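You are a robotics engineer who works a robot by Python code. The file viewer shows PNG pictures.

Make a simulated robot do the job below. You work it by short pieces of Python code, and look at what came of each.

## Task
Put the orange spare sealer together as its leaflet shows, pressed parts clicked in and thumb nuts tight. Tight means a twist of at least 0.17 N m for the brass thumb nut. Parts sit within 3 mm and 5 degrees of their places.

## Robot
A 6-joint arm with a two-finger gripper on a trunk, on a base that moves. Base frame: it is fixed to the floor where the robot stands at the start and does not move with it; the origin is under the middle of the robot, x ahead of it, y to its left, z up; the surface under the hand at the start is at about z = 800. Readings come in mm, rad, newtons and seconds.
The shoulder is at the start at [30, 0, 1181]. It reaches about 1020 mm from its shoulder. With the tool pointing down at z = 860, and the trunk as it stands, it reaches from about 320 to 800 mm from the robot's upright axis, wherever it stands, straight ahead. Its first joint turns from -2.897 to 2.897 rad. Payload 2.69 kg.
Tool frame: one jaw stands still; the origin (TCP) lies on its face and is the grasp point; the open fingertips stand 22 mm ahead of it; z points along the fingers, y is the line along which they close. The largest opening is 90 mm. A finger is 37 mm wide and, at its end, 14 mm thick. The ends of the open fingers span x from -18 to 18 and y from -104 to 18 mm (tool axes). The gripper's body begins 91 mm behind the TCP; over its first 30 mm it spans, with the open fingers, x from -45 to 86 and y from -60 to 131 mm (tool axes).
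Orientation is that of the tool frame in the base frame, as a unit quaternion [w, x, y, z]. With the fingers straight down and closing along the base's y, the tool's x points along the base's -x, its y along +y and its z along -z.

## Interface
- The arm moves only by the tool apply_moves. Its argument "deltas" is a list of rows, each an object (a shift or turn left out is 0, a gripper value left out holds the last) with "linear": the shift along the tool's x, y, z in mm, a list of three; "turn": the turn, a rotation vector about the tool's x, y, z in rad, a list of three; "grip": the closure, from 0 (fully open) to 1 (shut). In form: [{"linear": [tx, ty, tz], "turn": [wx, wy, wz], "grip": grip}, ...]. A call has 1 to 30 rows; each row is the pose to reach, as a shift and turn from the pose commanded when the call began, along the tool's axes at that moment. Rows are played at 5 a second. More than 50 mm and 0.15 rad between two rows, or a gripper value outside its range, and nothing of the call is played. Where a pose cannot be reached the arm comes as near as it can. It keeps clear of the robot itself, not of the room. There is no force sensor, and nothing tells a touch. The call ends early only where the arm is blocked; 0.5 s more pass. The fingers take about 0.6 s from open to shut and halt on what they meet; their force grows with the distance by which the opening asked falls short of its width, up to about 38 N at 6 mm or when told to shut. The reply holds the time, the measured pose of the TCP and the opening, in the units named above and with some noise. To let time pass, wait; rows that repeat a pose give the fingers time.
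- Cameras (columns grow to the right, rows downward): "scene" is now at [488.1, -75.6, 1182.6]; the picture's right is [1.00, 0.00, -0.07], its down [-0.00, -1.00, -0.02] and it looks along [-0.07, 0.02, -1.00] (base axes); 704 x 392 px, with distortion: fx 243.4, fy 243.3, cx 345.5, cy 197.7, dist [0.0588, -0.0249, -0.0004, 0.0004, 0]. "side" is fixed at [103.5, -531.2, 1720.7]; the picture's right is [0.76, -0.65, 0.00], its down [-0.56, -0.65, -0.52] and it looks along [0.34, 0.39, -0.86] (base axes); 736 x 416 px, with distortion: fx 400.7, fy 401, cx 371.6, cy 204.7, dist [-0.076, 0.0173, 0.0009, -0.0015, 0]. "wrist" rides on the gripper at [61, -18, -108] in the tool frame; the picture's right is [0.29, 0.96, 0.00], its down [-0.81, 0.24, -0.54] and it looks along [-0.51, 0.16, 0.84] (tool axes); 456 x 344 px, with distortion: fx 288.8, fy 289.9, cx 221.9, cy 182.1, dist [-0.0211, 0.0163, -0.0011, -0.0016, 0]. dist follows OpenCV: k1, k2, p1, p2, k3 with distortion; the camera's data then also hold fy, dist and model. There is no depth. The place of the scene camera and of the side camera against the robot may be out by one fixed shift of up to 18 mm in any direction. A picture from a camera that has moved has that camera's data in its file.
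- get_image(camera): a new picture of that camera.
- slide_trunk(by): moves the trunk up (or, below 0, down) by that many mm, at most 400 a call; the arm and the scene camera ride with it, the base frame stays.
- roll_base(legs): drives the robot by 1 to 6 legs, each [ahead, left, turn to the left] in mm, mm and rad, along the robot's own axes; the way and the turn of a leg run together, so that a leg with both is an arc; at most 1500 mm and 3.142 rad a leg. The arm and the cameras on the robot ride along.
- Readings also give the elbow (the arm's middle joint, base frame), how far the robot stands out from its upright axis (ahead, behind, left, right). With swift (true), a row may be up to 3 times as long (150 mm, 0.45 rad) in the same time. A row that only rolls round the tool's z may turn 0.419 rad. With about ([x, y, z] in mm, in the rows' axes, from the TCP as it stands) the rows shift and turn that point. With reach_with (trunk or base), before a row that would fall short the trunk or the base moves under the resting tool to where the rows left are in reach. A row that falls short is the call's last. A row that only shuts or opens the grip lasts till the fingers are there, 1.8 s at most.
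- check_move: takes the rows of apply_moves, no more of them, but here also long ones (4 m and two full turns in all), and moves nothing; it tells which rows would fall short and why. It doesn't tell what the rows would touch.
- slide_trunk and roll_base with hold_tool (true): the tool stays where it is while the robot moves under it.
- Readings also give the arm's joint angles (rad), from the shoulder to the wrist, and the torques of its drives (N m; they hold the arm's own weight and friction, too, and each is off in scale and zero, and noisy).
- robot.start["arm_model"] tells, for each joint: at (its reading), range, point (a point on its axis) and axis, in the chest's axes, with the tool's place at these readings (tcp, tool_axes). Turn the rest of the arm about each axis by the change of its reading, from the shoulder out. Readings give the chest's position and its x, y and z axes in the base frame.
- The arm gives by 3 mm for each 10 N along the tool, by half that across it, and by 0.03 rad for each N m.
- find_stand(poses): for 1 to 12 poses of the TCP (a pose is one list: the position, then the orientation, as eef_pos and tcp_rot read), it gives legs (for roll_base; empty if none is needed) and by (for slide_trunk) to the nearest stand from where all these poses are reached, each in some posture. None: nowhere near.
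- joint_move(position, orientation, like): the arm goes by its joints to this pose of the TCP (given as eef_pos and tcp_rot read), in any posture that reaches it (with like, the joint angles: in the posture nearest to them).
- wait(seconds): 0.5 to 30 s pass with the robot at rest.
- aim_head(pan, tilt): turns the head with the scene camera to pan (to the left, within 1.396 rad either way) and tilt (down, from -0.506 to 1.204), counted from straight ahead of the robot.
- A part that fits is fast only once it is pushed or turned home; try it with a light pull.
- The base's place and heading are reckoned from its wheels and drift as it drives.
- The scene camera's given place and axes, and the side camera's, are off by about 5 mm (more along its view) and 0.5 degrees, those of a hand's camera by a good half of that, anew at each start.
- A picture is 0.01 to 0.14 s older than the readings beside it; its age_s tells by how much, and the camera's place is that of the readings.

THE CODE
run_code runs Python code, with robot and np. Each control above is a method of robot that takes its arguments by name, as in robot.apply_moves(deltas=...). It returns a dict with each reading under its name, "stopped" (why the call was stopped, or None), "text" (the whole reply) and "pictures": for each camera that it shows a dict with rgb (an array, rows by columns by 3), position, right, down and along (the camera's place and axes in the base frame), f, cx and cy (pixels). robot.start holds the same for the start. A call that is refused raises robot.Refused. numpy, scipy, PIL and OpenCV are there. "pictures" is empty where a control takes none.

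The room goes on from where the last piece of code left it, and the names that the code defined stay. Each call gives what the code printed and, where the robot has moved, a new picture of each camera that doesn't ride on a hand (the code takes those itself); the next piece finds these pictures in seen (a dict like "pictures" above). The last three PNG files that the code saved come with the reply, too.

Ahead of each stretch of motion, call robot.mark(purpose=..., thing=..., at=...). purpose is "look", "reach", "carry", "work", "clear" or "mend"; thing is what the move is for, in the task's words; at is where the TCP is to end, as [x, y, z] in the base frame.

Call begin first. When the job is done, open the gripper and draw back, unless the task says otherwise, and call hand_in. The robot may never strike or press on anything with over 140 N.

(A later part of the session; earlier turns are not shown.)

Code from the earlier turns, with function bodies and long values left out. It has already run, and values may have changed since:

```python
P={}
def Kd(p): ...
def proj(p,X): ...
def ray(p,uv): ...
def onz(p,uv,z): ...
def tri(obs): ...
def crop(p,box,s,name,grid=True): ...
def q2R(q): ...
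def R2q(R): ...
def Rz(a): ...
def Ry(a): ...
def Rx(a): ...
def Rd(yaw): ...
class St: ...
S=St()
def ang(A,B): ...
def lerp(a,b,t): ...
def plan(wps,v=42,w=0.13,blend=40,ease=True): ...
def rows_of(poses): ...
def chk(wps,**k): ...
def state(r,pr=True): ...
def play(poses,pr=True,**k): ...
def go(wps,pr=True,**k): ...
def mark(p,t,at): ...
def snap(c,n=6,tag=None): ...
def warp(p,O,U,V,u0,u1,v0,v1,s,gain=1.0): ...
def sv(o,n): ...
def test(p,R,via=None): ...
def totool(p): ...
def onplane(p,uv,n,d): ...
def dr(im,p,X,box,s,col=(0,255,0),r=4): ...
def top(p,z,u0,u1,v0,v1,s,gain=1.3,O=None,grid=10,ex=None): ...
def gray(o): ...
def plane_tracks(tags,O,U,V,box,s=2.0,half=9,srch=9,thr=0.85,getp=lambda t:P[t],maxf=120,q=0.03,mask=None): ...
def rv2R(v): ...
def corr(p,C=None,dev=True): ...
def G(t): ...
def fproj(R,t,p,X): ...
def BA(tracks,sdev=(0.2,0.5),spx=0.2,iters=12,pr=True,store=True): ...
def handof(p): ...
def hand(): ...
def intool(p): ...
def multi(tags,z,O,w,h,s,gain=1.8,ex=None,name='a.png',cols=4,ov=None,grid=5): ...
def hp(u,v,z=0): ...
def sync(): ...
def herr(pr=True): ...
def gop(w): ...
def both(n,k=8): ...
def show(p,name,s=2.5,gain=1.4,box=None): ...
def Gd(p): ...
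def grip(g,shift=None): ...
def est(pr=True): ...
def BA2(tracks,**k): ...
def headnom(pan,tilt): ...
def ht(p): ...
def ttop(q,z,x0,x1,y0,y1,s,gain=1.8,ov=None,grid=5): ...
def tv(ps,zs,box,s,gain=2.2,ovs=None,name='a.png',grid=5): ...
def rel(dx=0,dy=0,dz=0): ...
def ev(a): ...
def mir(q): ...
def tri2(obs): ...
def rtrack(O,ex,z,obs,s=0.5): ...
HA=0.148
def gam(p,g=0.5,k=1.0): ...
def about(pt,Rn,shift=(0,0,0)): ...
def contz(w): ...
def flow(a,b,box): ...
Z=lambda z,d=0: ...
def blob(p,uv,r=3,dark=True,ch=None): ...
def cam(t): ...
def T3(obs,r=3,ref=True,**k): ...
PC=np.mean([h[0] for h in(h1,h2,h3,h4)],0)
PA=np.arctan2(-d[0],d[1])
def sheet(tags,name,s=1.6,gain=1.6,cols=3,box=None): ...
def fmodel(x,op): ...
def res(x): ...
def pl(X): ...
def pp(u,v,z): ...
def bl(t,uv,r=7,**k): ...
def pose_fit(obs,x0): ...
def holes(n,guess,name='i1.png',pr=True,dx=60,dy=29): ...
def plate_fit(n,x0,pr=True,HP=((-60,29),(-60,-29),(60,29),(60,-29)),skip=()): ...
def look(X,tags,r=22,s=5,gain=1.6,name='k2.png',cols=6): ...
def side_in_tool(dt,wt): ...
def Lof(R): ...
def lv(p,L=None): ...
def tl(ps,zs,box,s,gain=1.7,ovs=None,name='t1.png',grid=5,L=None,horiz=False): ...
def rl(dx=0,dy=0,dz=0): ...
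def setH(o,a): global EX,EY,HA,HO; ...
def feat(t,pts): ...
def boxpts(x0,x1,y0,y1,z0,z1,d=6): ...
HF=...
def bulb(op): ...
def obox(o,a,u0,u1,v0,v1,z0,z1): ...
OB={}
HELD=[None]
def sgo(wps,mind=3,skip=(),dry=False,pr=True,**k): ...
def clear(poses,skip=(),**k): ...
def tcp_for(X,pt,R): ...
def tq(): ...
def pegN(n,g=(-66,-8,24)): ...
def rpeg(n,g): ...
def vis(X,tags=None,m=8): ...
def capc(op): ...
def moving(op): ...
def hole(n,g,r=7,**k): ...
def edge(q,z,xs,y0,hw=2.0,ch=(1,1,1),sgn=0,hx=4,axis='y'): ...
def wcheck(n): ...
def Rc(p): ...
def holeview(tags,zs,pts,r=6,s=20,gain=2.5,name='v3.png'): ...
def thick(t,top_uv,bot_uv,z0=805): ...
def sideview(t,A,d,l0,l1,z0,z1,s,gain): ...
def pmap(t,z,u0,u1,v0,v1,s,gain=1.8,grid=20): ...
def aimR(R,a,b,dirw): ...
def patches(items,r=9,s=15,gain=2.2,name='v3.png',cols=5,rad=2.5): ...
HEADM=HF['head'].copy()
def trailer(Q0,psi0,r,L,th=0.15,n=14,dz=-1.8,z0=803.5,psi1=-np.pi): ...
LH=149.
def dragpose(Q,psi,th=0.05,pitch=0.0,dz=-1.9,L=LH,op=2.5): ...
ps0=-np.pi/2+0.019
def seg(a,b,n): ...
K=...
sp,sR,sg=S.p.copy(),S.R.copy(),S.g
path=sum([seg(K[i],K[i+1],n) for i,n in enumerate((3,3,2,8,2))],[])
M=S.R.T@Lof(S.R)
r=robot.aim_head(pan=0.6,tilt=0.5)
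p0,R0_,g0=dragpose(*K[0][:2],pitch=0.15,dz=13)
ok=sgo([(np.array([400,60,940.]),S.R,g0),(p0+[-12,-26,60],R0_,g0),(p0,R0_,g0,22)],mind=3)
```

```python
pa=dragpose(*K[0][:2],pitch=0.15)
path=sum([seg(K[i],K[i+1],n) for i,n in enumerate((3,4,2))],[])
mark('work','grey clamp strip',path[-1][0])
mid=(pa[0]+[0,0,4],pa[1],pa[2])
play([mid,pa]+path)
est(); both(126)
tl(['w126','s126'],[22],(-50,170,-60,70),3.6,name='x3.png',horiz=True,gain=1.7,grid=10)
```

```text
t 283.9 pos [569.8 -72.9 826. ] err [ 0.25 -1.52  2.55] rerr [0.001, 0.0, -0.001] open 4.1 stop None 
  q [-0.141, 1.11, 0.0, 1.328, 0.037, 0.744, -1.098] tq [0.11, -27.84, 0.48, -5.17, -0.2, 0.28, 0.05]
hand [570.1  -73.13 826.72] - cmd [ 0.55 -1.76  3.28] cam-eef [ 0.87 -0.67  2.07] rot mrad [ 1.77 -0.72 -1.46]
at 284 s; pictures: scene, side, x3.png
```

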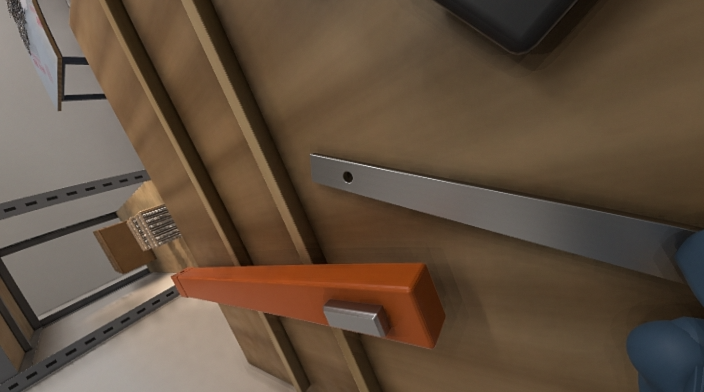

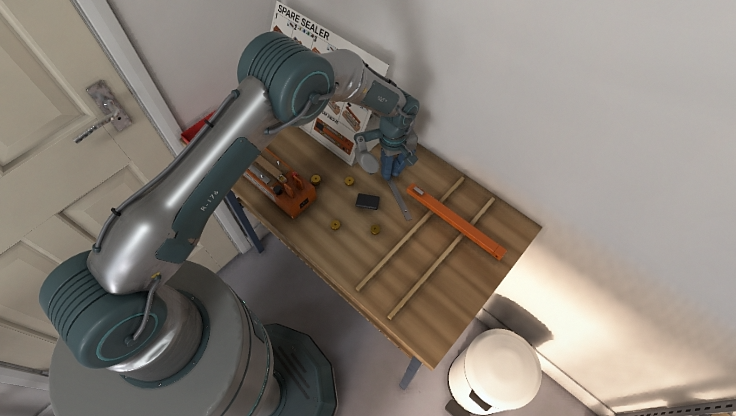

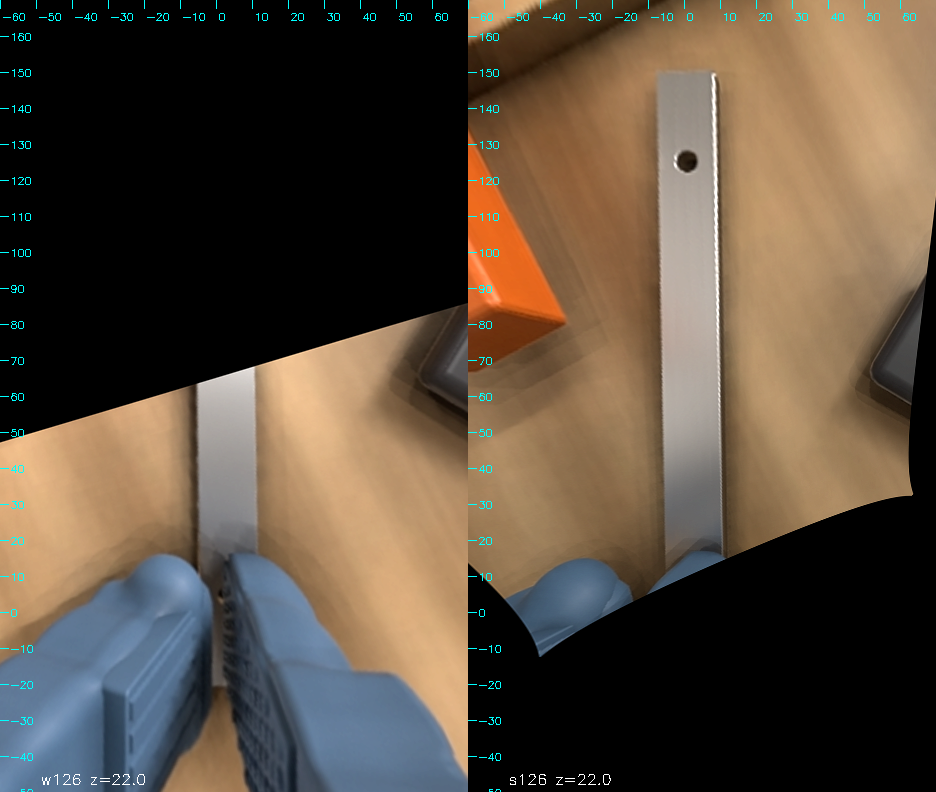

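```python
K[4]=((-157,61.5),-np.pi+0.10,0); K[5]=((-178,62),-np.pi-0.015,0)
path=sum([seg(K[i],K[i+1],n) for i,n in ((3,8),(4,2))],[])
mark('work','grey clamp strip',path[-1][0])
play(path)
est(); both(127)
tl(['w127','s127'],[22,24.8],(-50,230,-60,70),3,name='x3.png',horiz=True,gain=1.7,grid=10)
```

```text
t 286.3 pos [ 638.  -201.5  824.8] err [ 0.31 -2.31  1.35] rerr [0.01, -0.002, -0.005] open 4.1 stop None 
  q [0.065, 1.23, 0.0, 1.047, 0.077, 0.866, -0.216] tq [0.01, -29.15, 0.19, -6.44, -0.23, 0.34, 0.1]
hand [ 638.3  -202.18  824.9 ] - cmd [ 0.6  -2.99  1.45] cam-eef [ 0.85 -1.95  0.28] rot mrad [ 8.75 -2.83 -6.03]
at 286 s; pictures: scene, side, x3.png
```

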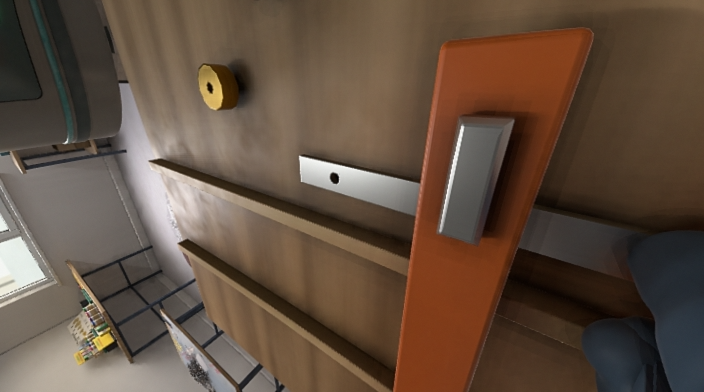

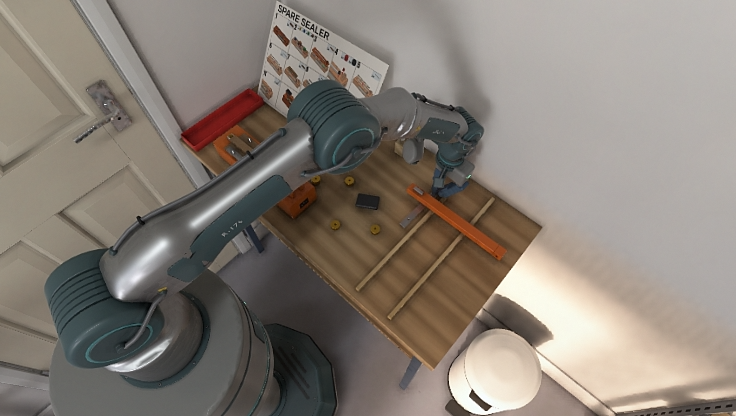

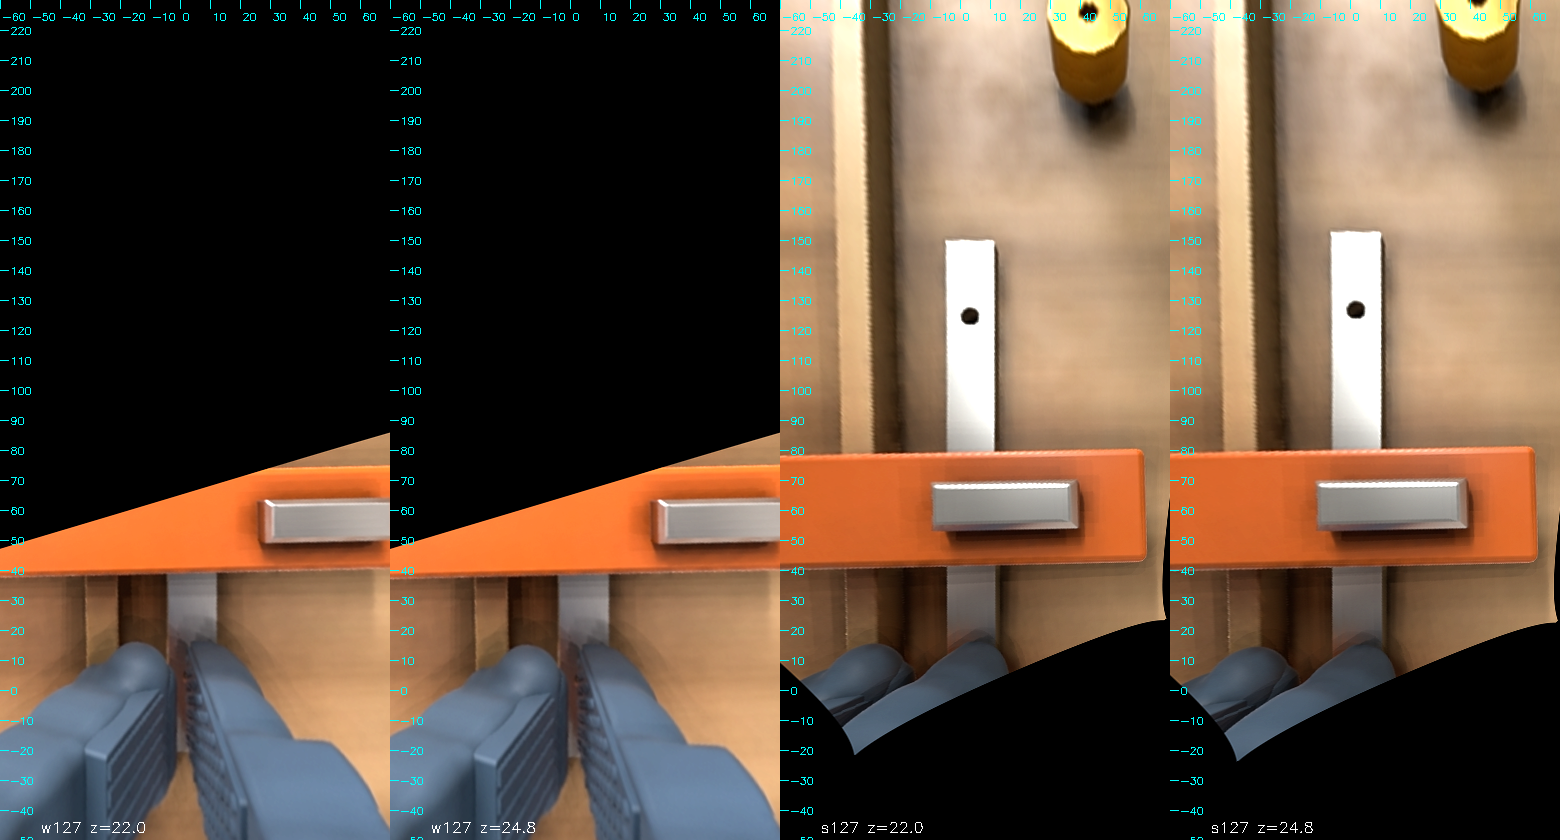

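```python
OB['clamp1']=obox(PC,PA,-178,-8,52,69,801,804)
A1=PA-0.018
RD1=Rd(A1)@Rx(-0.12); EP=np.array([0,0.8,22.])
tgt=tcp_for(pp(-134,61,803.5+12),EP,RD1)
mark('reach','grey clamp strip',tgt)
ok=sgo([(S.p+[0,0,58],S.R,None,30),(np.array([tgt[0]-2,tgt[1],882]),RD1,None),(tgt,RD1,None,24)],mind=2,skip=('clamp1','table'),blend=22)
if ok:
    est(); both(128)
    tl(['w128','s128'],[S.p[2]-0.3-803.5],(-140,170,-60,70),2.8,name='x3.png',horiz=True,gain=1.5,grid=10)
    print(Lof(S.R).T@S.R@EP)
```

```text
clearance: ['moving/bat1 10.0 @1/7', 'moving/arm 15.8 @7/7', 'fixed/tang 17.5 @5/7', 'fixed/arm 17.7 @7/7', 'fixed/bat1 21.8 @1/7']
7 rows; every row is in reach
t 288.7 pos [ 532.5 -212.8  836.3] err [-0.83 -2.01 -0.95] rerr [0.0, 0.002, 0.0] open 4.1 stop None 
  q [0.117, 1.007, 0.0, 1.545, 0.202, 0.623, -0.387] tq [-1.54, -29.56, 0.12, -6.35, 0.07, 0.27, 0.13]
hand [ 532.61 -213.12  836.4 ] - cmd [-0.73 -2.34 -0.85] cam-eef [ 0.31 -0.93  0.29] rot mrad [ 0.63  0.04 -1.16]
[-0.    3.43 21.75]
at 289 s; pictures: scene, side, x3.png
```

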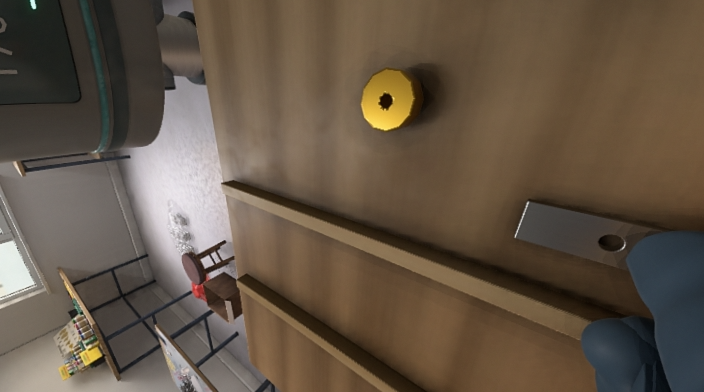

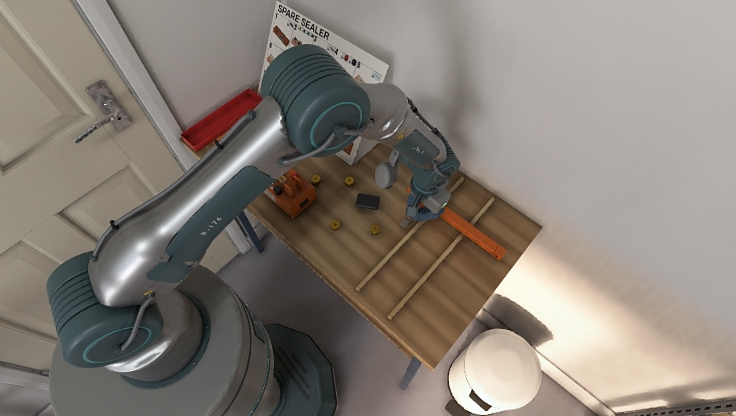

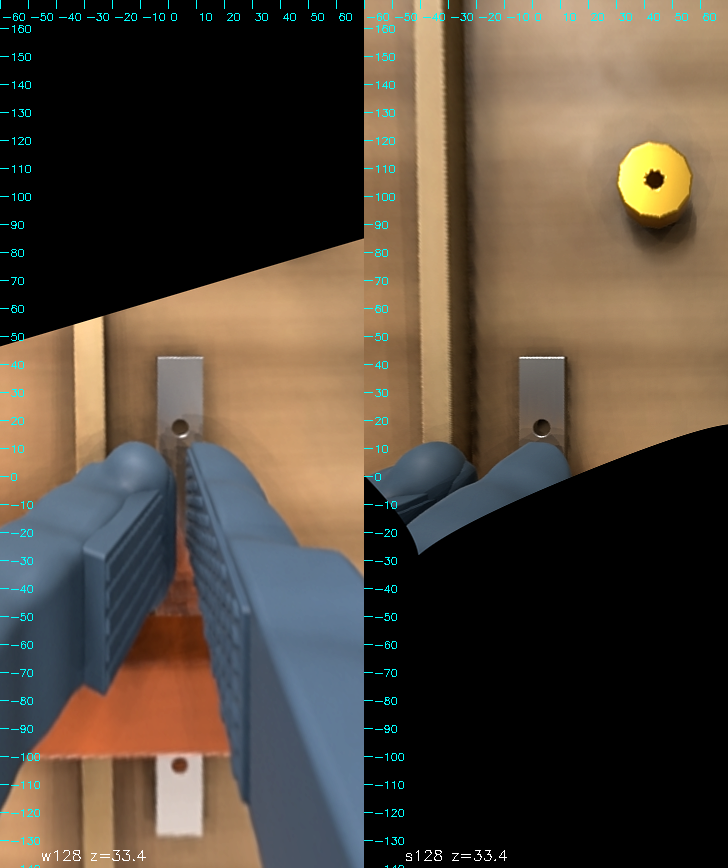

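```python
pa=rl(-0.5,0.4,13.2); pb=pa-272*ev(PA)
OB.pop('clamp1',None)
print(robot.check_move(deltas=rows_of([(pa,S.R,S.g),(pb,S.R,S.g),(pb-20*ev(PA)+[0,0,-10],Rd(A1)@Rx(-0.3),S.g)]))['text'])
mark('work','grey clamp strip',pb)
ps=[(rl(0,0.3,9),S.R,S.g),(pa,S.R,S.g)]
n=12; w=np.ones(n); w[0]=0.4; w[1]=0.8; w[-1]=0.35; w[-2]=0.75; ts=np.cumsum(w)/w.sum()
ps+=[(pa+(pb-pa)*t,S.R,S.g) for t in ts]
clear(ps,skip=('table',))
play(ps)
est(); both(129)
tl(['w129','s129'],[21.8,25],(-140,70,-50,50),3.5,name='x3.png',horiz=True,gain=1.5,grid=10)
```

```text
every row is in reach
clearance: ['moving/bat1 7.1 @3/14', 'fixed/nut3 10.5 @6/14', 'moving/arm 15.3 @2/14', 'fixed/arm 17.2 @2/14', 'fixed/tang 24.1 @2/14', 'fixed/bat1 24.2 @3/14']
t 292.0 pos [ 262.7 -246.3  825.6] err [-1.18 -2.31  1.55] rerr [0.002, -0.0, 0.0] open 4.1 stop None 
  q [0.302, 0.791, 0.0, 2.37, 1.36, 0.115, -1.768] tq [-1.27, -18.67, 0.46, 0.92, -0.08, 0.03, 0.03]
hand [ 262.89 -246.55  825.54] - cmd [-0.99 -2.56  1.49] cam-eef [ 0.54 -0.71 -0.18] rot mrad [ 0.92 -1.87  0.64]
at 292 s; pictures: scene, side, x3.png
```

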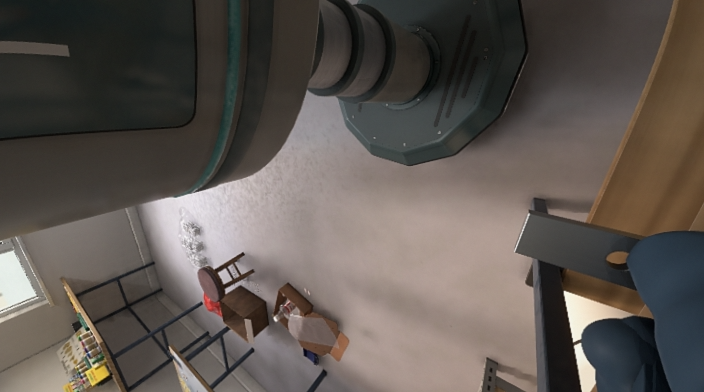

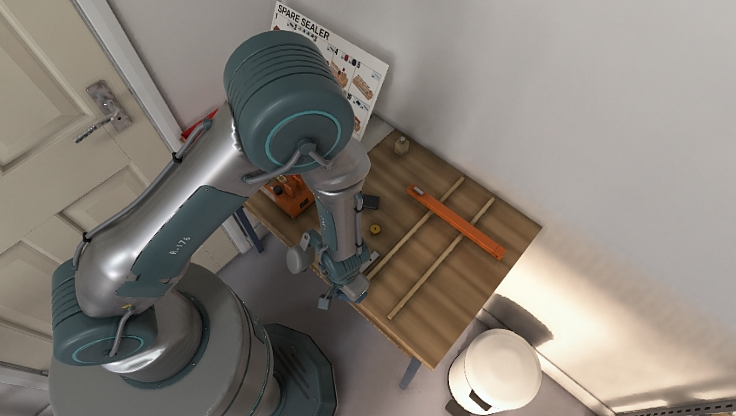

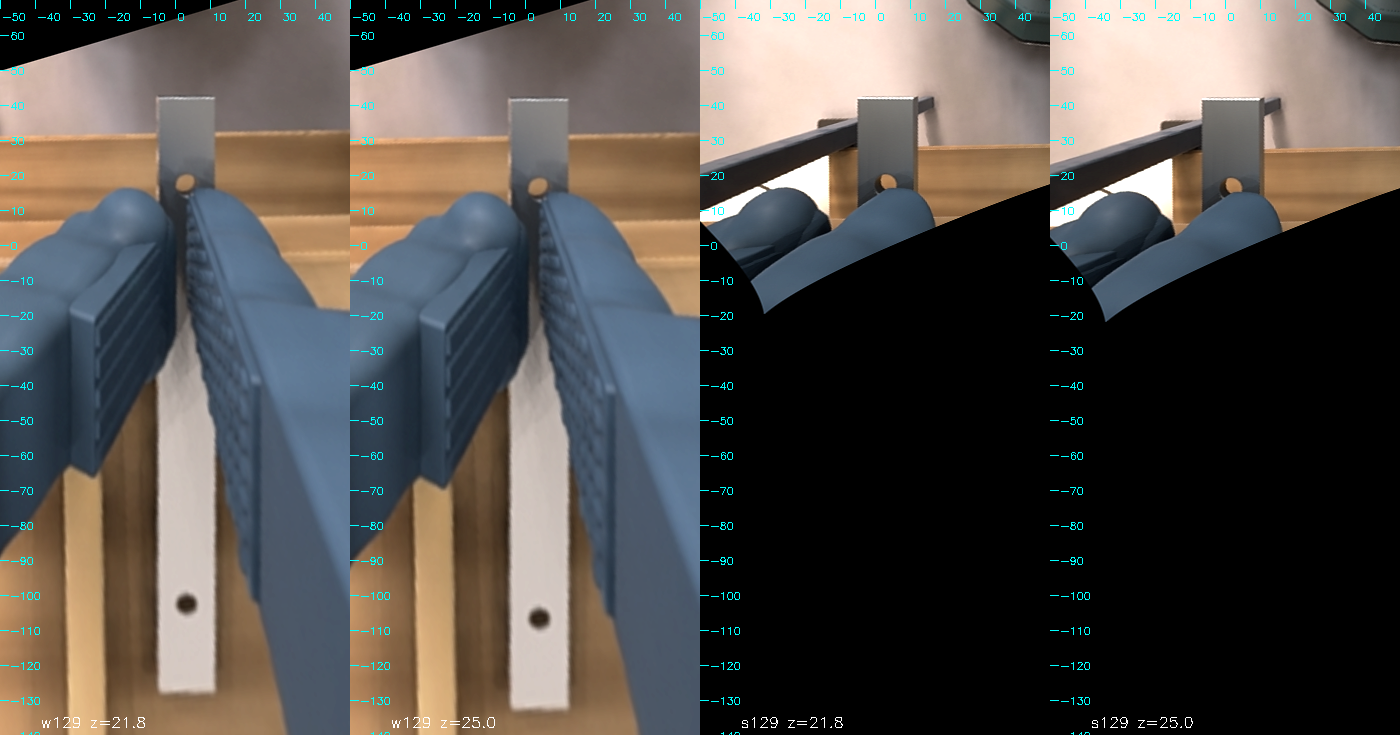

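```python
RG=Rd(A1)@Rx(-0.30)
ph=rl(18.5,9.3,-7); pf=ph.copy(); pf[2]=803.75+12.0+0.2
mark('reach','grey clamp strip',pf)
go([(rl(0,0,-7.5),S.R,S.g,8),(ph,RG,gop(22),10),(pf,RG,gop(22),9)],blend=3,w=0.09)
est(); both(130)
tl(['w130','s130'],[12],(-150,50,-45,45),4,name='x3.png',horiz=True)
for t,xs in(('w130',[22,-30,-60,-90]),('s130',[22,20])):
    q=lv(P[t]); print(t,edge(q,12,xs,-14,hw=3,hx=2),edge(q,12,xs,2,hw=3,hx=2))
```

```text
t 293.9 pos [ 243.2 -237.7  815.9] err [-1.3  -1.   -0.05] rerr [-0.001, 0.004, -0.0] open 22.0 stop None 
  q [0.405, 0.846, 0.0, 2.356, 1.248, 0.274, -1.766] tq [-1.33, -21.75, 0.28, -0.12, -0.01, 0.56, 0.11]
hand [ 243.41 -237.94  816.04] - cmd [-1.08 -1.24  0.09] cam-eef [ 0.61 -0.68  0.4 ] rot mrad [ 0.78  3.31 -0.24]
w130 [-16.29 -15.3  -15.35 -15.39] [0.86 1.01 1.   0.94]
s130 [-14.83 -15.63] [0.34 1.56]
at 294 s; pictures: scene, side, x3.png
```

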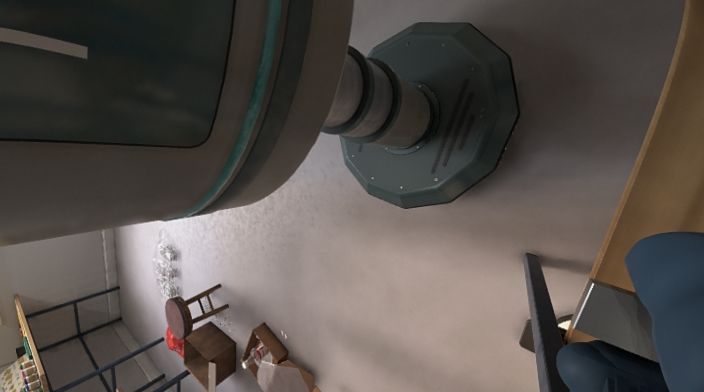

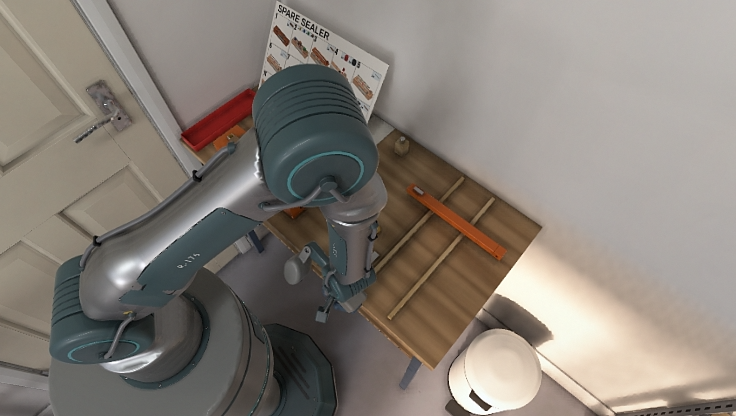

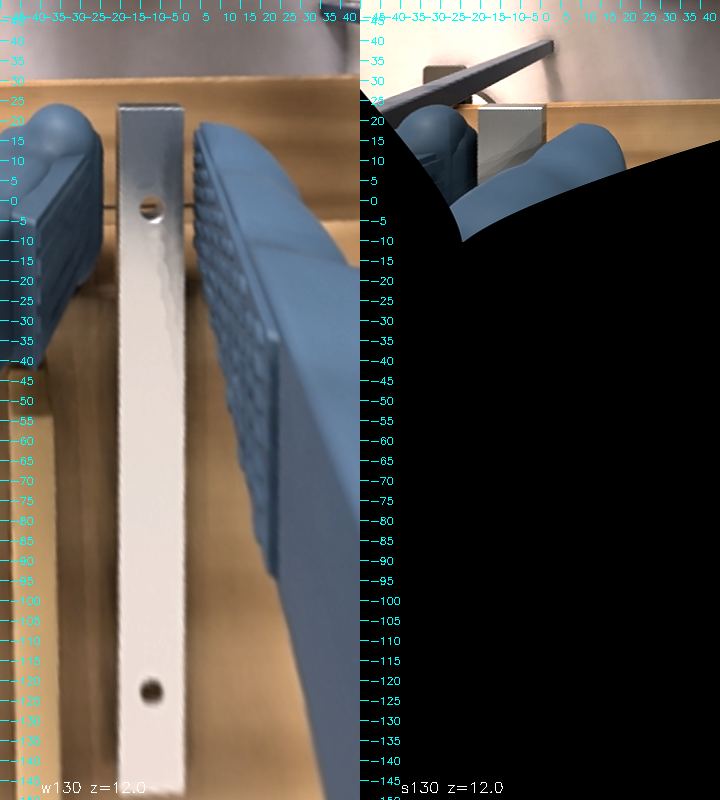

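```python
p=rl(0,-2,0)
play([(p,S.R,gop(17.5)),(p,S.R,gop(12.5)),(p,S.R,gop(12.5))])
mark('carry','grey clamp strip',hp(37,62,905))
if 14.5<S.op<16.6:
    go([(S.p+[0,0,25],S.R,S.g)],v=14)
    r=robot.aim_head(pan=-0.5,tilt=0.5); state(r,False); HF['head']=HEADM
    est(); both(131)
    tl(['w131','s131'],[11.0],(-160,40,-45,45),4,name='x3.png',horiz=True)
    patches([('w131',-1.5,-4.3,11),('w131',-121.5,-4.5,11),('s131',-121.5,-4.5,11)],name='x4.png',rad=3)
```

```text
t 294.9 pos [ 242.3 -239.8  814.6] err [-2.41 -1.11 -1.35] rerr [0.006, -0.004, 0.003] open 15.7 stop None 
  q [0.414, 0.85, 0.0, 2.356, 1.269, 0.279, -1.798] tq [-0.96, -20.79, 0.42, -0.26, -0.01, 0.55, 0.06]
t 296.0 pos [ 242.9 -240.   839.4] err [-1.81 -1.31 -1.55] rerr [0.006, -0.002, 0.001] open 15.7 stop None 
  q [0.412, 0.775, 0.0, 2.381, 1.103, 0.297, -1.623] tq [-0.09, -21.6, -0.02, -0.38, -0.2, 0.73, 0.12]
hand [ 242.77 -240.59  839.98] - cmd [-1.94 -1.9  -0.97] cam-eef [ 0.2  -0.83  0.8 ] rot mrad [ 4.72 -0.04  0.68]
at 298 s; pictures: scene, side, x3.png, x4.png
```

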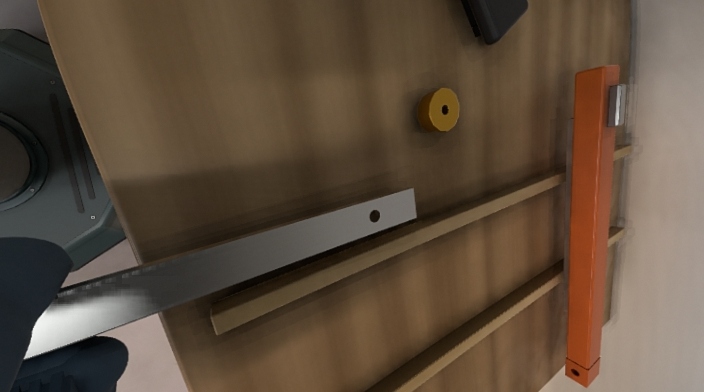

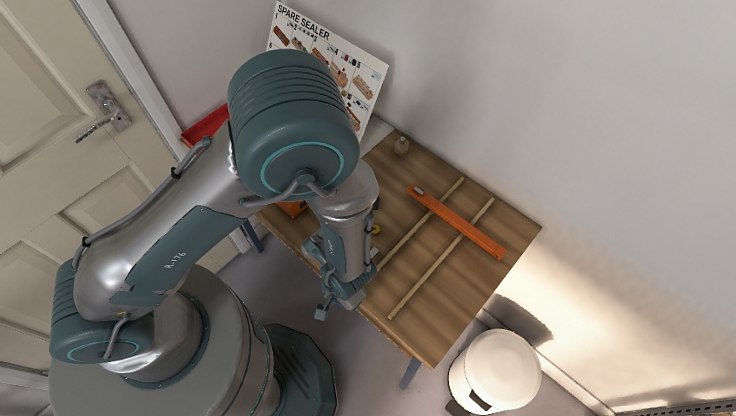

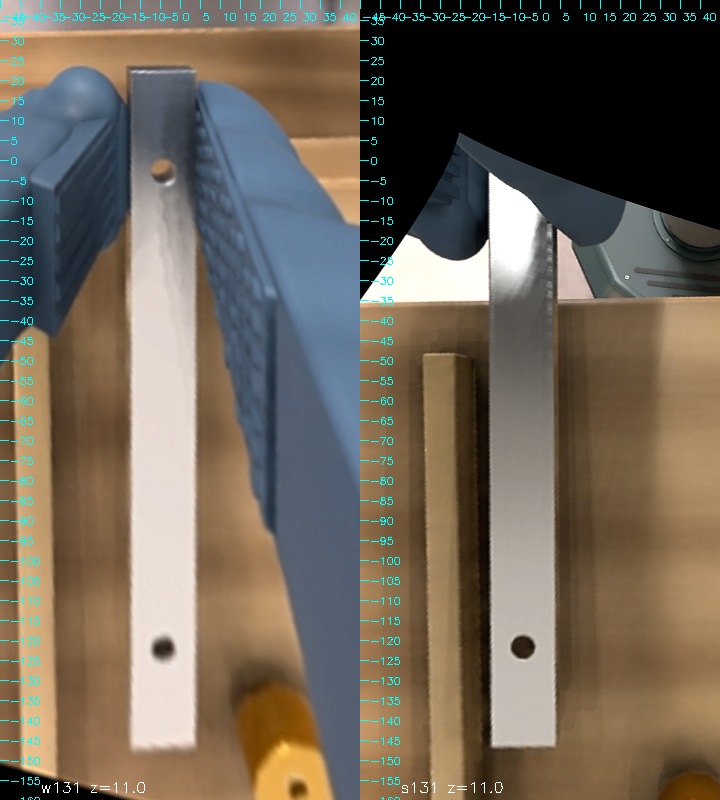

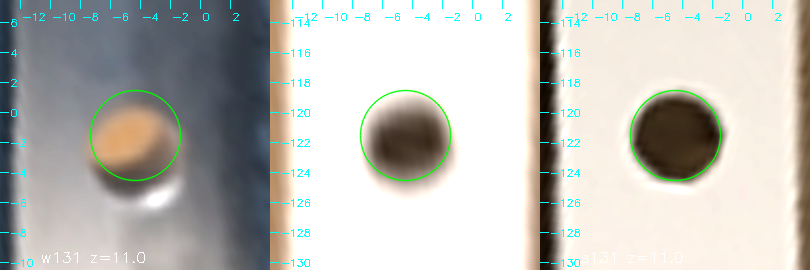

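```python
M=S.R.T@Lof(S.R)
HN=M@np.array([-2.2,-4.3,12.1]); HFar=M@np.array([-122.1,-4.3,12.8])
HELD[0]=boxpts(-147,23,-12.4,3.6,10.7,14,5)@M.T
RP=aimR(Rd(-np.pi/2+HA)@Rx(0.10),HN,HFar,ev(HA-np.pi/2))
tgt=tcp_for(hp(29,60,887),HN,RP); print(tgt)
mark('carry','grey clamp strip',tgt)
ok=sgo([(S.p+[45,35,70],Rd(A1-0.25)@Rx(-0.25),None),(np.array([345,20,955.]),Rd(-1.05)@Rx(-0.03),None),(tgt+[0,-22,48],RP,None),(tgt,RP,None,20)],mind=2,v=44,w=0.135)
if ok:
    est(); both(132)
    L=Lof(S.R); print(L.T@S.R@HN,L.T@S.R@HFar)
    tl(['w132','s132'],[18],(-160,40,-80,35),3.3,name='x3.png',horiz=True,gain=2.0)
    patches([('w132',-2.2,-66.5,18),('w132',-122.2,-66.5,18),('s132',-122.2,-66.5,18),('w132',-2.2,-8.5,7.8),('s132',-122.2,-8.5,7.8),
         ('w132',-2.2,-66.5,31),('w132',-122.2,-66.5,31),('s132',-122.2,-8.5,31),('w132',-122.2,-8.5,7.8),('s132',-122.2,-8.5,22)],name='x4.png')
```

```text
[335.55 237.06 896.46]
clearance: ['held/stud+29+60 3.2 @17/17', 'fixed/stud+29+60 3.8 @16/17', 'held/stud+29-60 3.9 @17/17', 'moving/hat 6.2 @17/17', 'moving/stud+29+60 7.4 @17/17', 'fixed/flange 8.9 @17/17']
17 rows; every row is in reach
t 302.1 pos [336.3 235.2 898. ] err [ 0.75 -1.86  1.54] rerr [0.005, 0.001, -0.002] open 15.7 stop None 
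  q [-0.761, 0.866, 0.0, 1.635, 0.091, 0.719, 2.128] tq [-1.18, -28.6, 0.36, -7.53, -0.02, 0.3, 0.09]
hand [336.37 235.05 897.85] - cmd [ 0.82 -2.01  1.39] cam-eef [ 0.2  -0.42 -0.44] rot mrad [ 4.59  0.62 -1.05]
[-2.25 -8.67  9.46] [-122.15   -8.95    9.46]
at 302 s; pictures: scene, side, x3.png, x4.png
```

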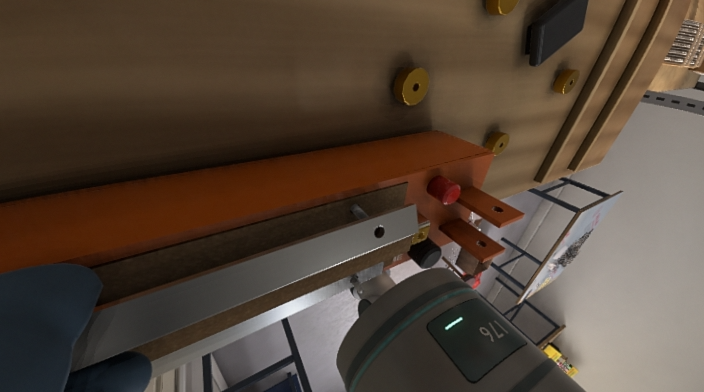

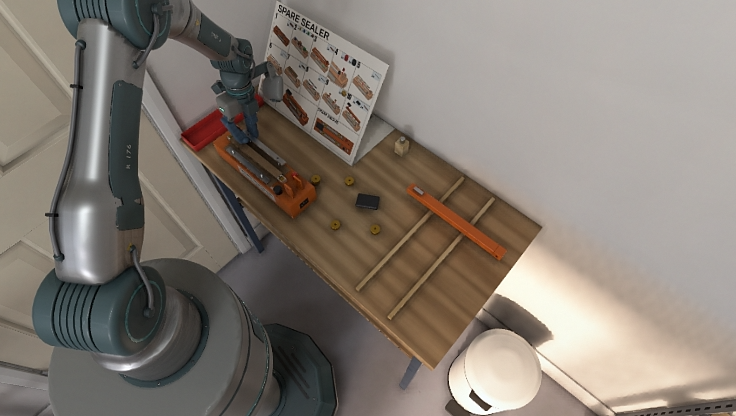

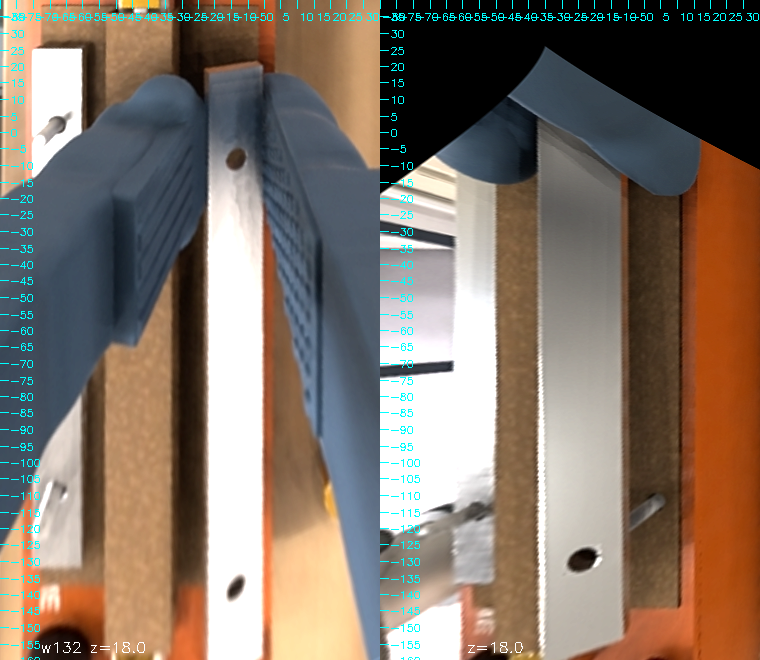

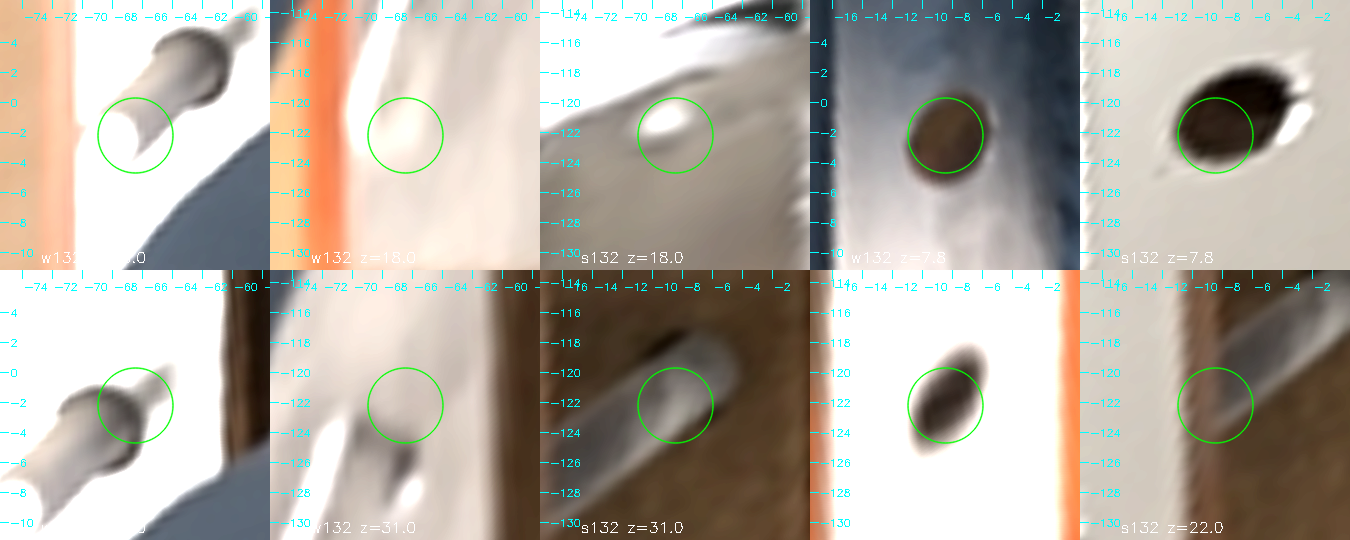

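```python
for z in (19,21):
    q=lv(P['w132']); print(z,'w hat far',edge(q,z,[-70,-90,-110,-130],-49.5,hw=2.5),'near',edge(q,z,[-50,-70,-90,-110,-130],-29,hw=2.5),end=' ')
    q=lv(P['s132']); print('s far',edge(q,z,[-30,-50,-70,-90],-46.5+1.25*(18-z),hw=3))
q=lv(P['s132']); print('cover edge',edge(q,34,[-30,-50,-70,-90,-140],-1.5,hw=3))
q=lv(P['w132']); print('strip N edges',edge(q,30.5,[15,10,-100,-110,-140],-60.5,hw=3),edge(q,30.5,[15,10,-140],-76.5,hw=3))
patches([('w132',-2.5,-68.5,19.5),('w132',-122.5,-68.5,19.5),('s132',-122.5,-68.5,19.5),('w132',-2.5,-68.5,30.5),('w132',-122.5,-68.5,30.5),('s132',-122.5,-68.5,30.5)],name='x4.png',gain=1.1,cols=3,s=18)
patches([('s132',-122.5,-10.5,z) for z in(28,31,34)],name='x2.png',gain=3,cols=3,s=18)
```

```text
19 w hat far [-48.55 -48.72 -48.68 -48.8 ] near [-28.31 -28.34 -28.44 -28.35 -28.37] s far [-46.48 -46.62 -46.64 -46.85]
21 w hat far [-49.21 -49.4  -49.41 -49.5 ] near [-28.68 -28.72 -28.81 -28.76 -28.71] s far [-49.4  -49.54 -49.55 -49.74]
cover edge [-1.74 -0.64 -0.67 -0.77 -0.79]
strip N edges [-60.63 -60.63 -60.59 -60.56 -60.43] [-76.68 -76.65 -76.81]
at 302 s; pictures: x4.png, x2.png
```

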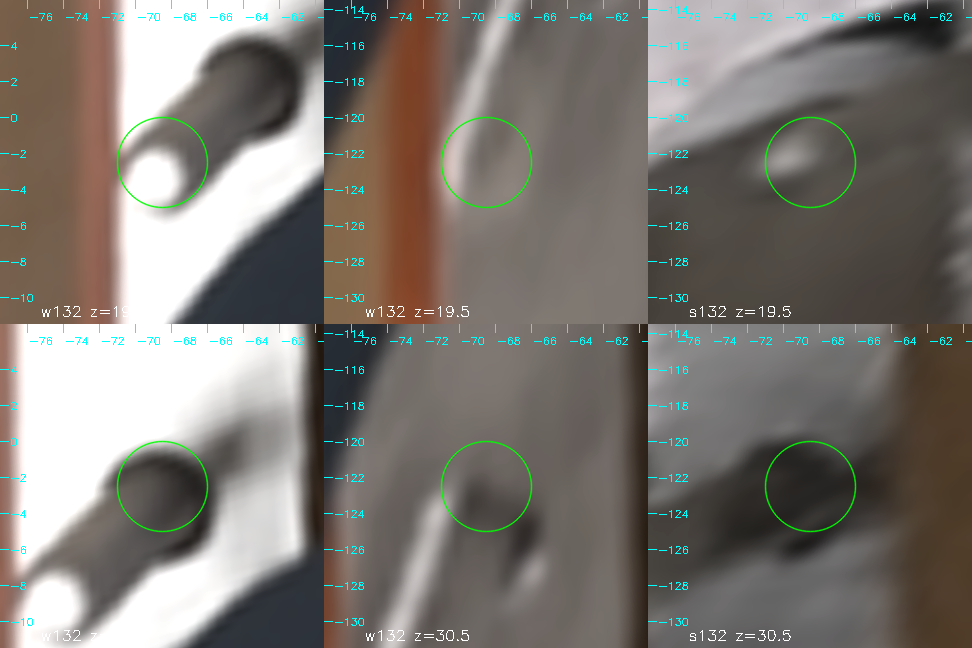

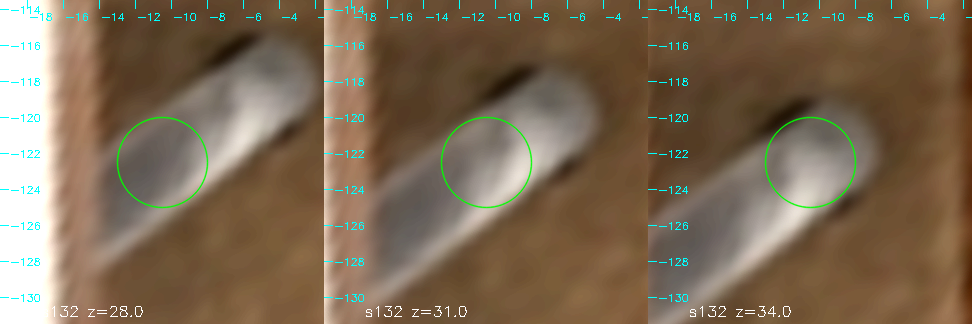

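```python
L=Lof(S.R)
Rn=L@Ry(0.008)@L.T@S.R
go([(rl(-0.6,-0.9,7.5),Rn,None)],v=6)
est(); both(133)
def studcheck(n,zt,x0=-2.5,y0=-9.5):
    w,s='w%s'%n,'s%s'%n
    for z in (zt+1.2,):
        q=lv(P[w]); a=edge(q,z,[-70,-90,-110,-130],y0-39.3,hw=2.5); b=edge(q,z,[-50,-70,-90,-110,-130],y0-18.7,hw=2.5)
        c=edge(lv(P[s]),z,[-30,-50,-70,-90],y0-39.3,hw=4); dz=(np.median(c)-np.median(a))/1.0
        print('hat z',z+dz,'centre',(np.median(a)+np.median(b))/2-0.27*dz,a,b,c)
    A=[ttop(lv(P[t]),z,x-8,x+8,y-8,y+8,17,g,[('c',x,y,2.5)],2) for t,x,y,z,g in [(w,x0,y0-58,zt,1.2),(w,x0,y0+1,7.8,2.2),(s,x0-120,y0+1,9.8,2.2),(w,x0-120,y0+1,9.8,1.2),(s,x0-120,y0,zt+14.7,3)]]
    sv(np.hstack([a[:270,:270] for a in A]),'x4.png')
studcheck(133,12)
```

```text
t 302.9 pos [335.5 233.4 890. ] err [ 0.76 -2.95  1.04] rerr [0.004, 0.002, 0.0] open 15.7 stop None 
  q [-0.757, 0.876, 0.0, 1.641, 0.099, 0.705, 2.115] tq [-1.55, -27.91, 0.09, -6.09, -0.01, 0.29, 0.13]
hand [335.61 233.61 890.78] - cmd [ 0.87 -2.74  1.82] cam-eef [0.32 0.59 2.23] rot mrad [2.94 2.9  0.4 ]
hat z 14.595000000000002 centre -37.801649999999995 [-47.62 -47.58 -47.69 -47.66] [-27.12 -27.2  -27.22 -27.21 -27.39] [-46.11 -46.19 -46.3  -46.33]
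at 303 s; pictures: scene, side, x4.png
```

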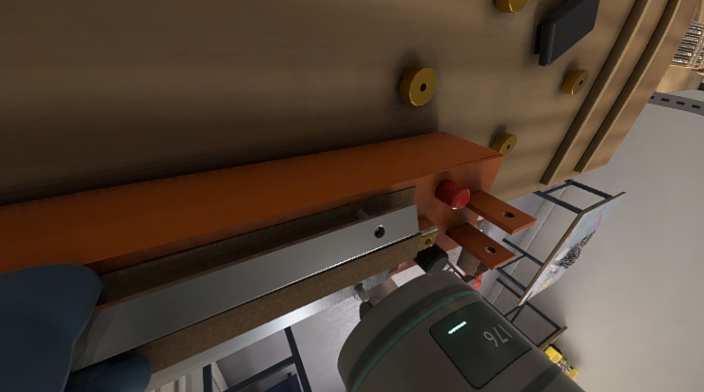

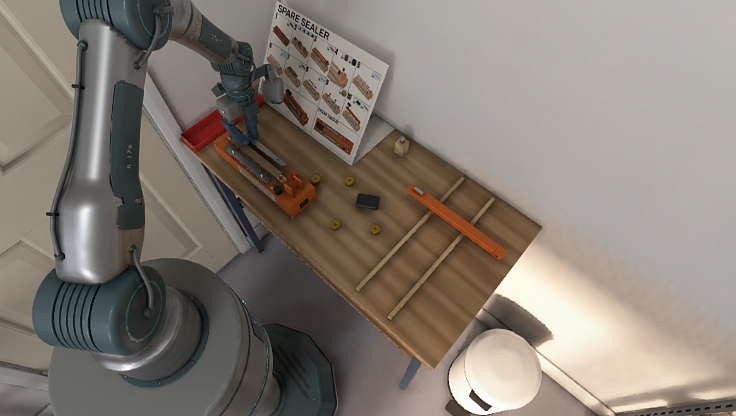

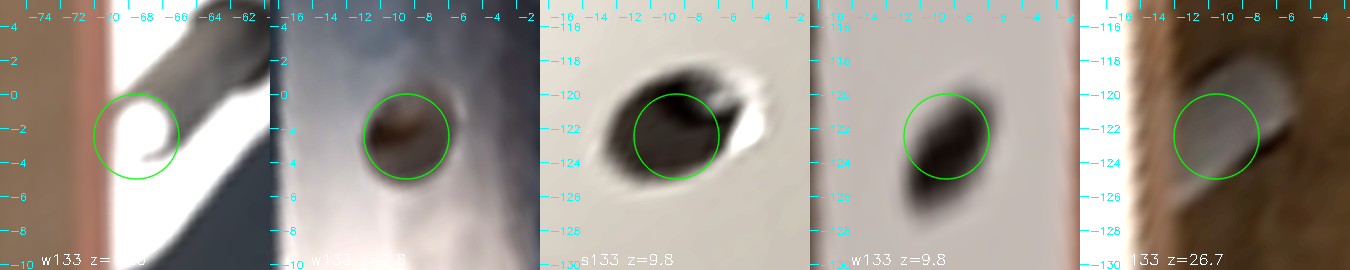

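```python
L=Lof(S.R)
go([(rl(0,0.1,2.8),L@Rz(-0.003)@L.T@S.R,None)],v=4)
est(); both(134)
studcheck(134,10.3)
```

```text
t 303.3 pos [334.8 233.9 889.6] err [-0.04 -2.46  3.44] rerr [0.003, 0.004, -0.002] open 15.7 stop None 
  q [-0.757, 0.881, 0.0, 1.637, 0.101, 0.705, 2.114] tq [-1.63, -26.62, 0.14, -6.52, 0.32, -0.07, 0.03]
hand [334.67 233.95 889.16] - cmd [-0.17 -2.41  3.  ] cam-eef [-0.39  0.14 -1.26] rot mrad [ 2.15  5.83 -0.62]
hat z 12.884999999999998 centre -38.07145 [-47.92 -47.97 -48.   -48.06] [-27.32 -27.39 -27.42 -27.41 -27.52] [-46.39 -46.52 -46.68 -46.91]
at 303 s; pictures: scene, side, x4.png
```

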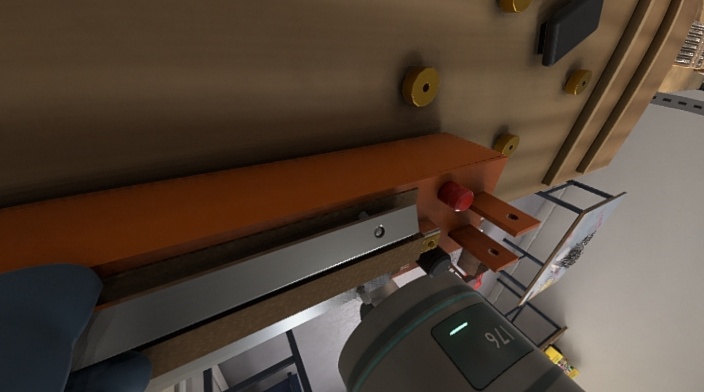

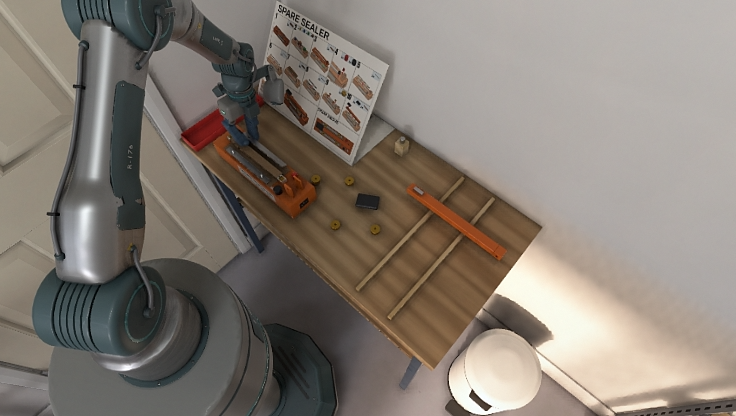

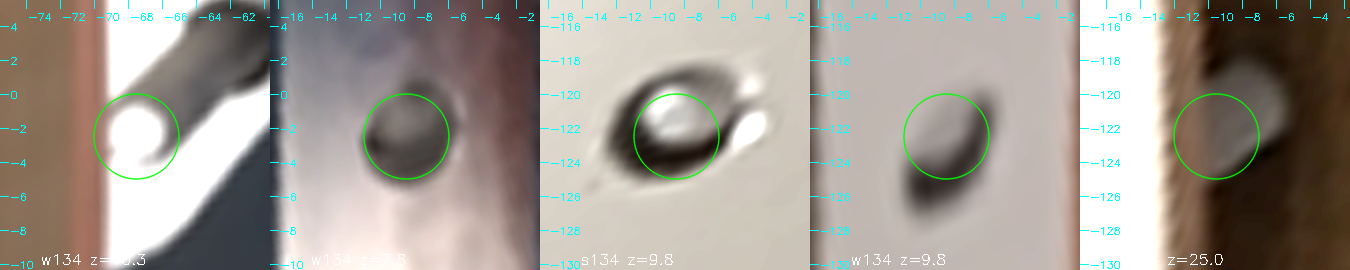

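```python
mark('clear','grey clamp strip',S.p+[0,0,45])
p=rl(0,0,-1.0)
play([(p,S.R,gop(19.3)),(p,S.R,gop(19.3)),(p,S.R,gop(19.3))])
est(); both(135)
a=crop(P['w135'],(60,0,340,344),2.6,None); b=crop(P['s135'],(0,120,500,392),2,None); b=np.vstack([b,np.zeros((a.shape[0]-b.shape[0],b.shape[1],3),np.uint8)])
sv(np.clip(np.hstack([a*1.4,b*2.2]),0,255).astype(np.uint8),'x1.png')
```

```text
t 304.0 pos [333.9 235.3 890.7] err [-0.94 -1.06  3.54] rerr [0.001, 0.002, -0.002] open 19.5 stop None 
  q [-0.761, 0.878, 0.0, 1.639, 0.098, 0.703, 2.117] tq [-0.97, -24.54, 0.19, -4.44, -0.24, -0.21, 0.06]
hand [334.28 235.19 890.71] - cmd [-0.56 -1.17  3.55] cam-eef [ 1.07 -0.3   0.03] rot mrad [ 3.91 -0.44 -2.8 ]
at 304 s; pictures: scene, side, x1.png
```

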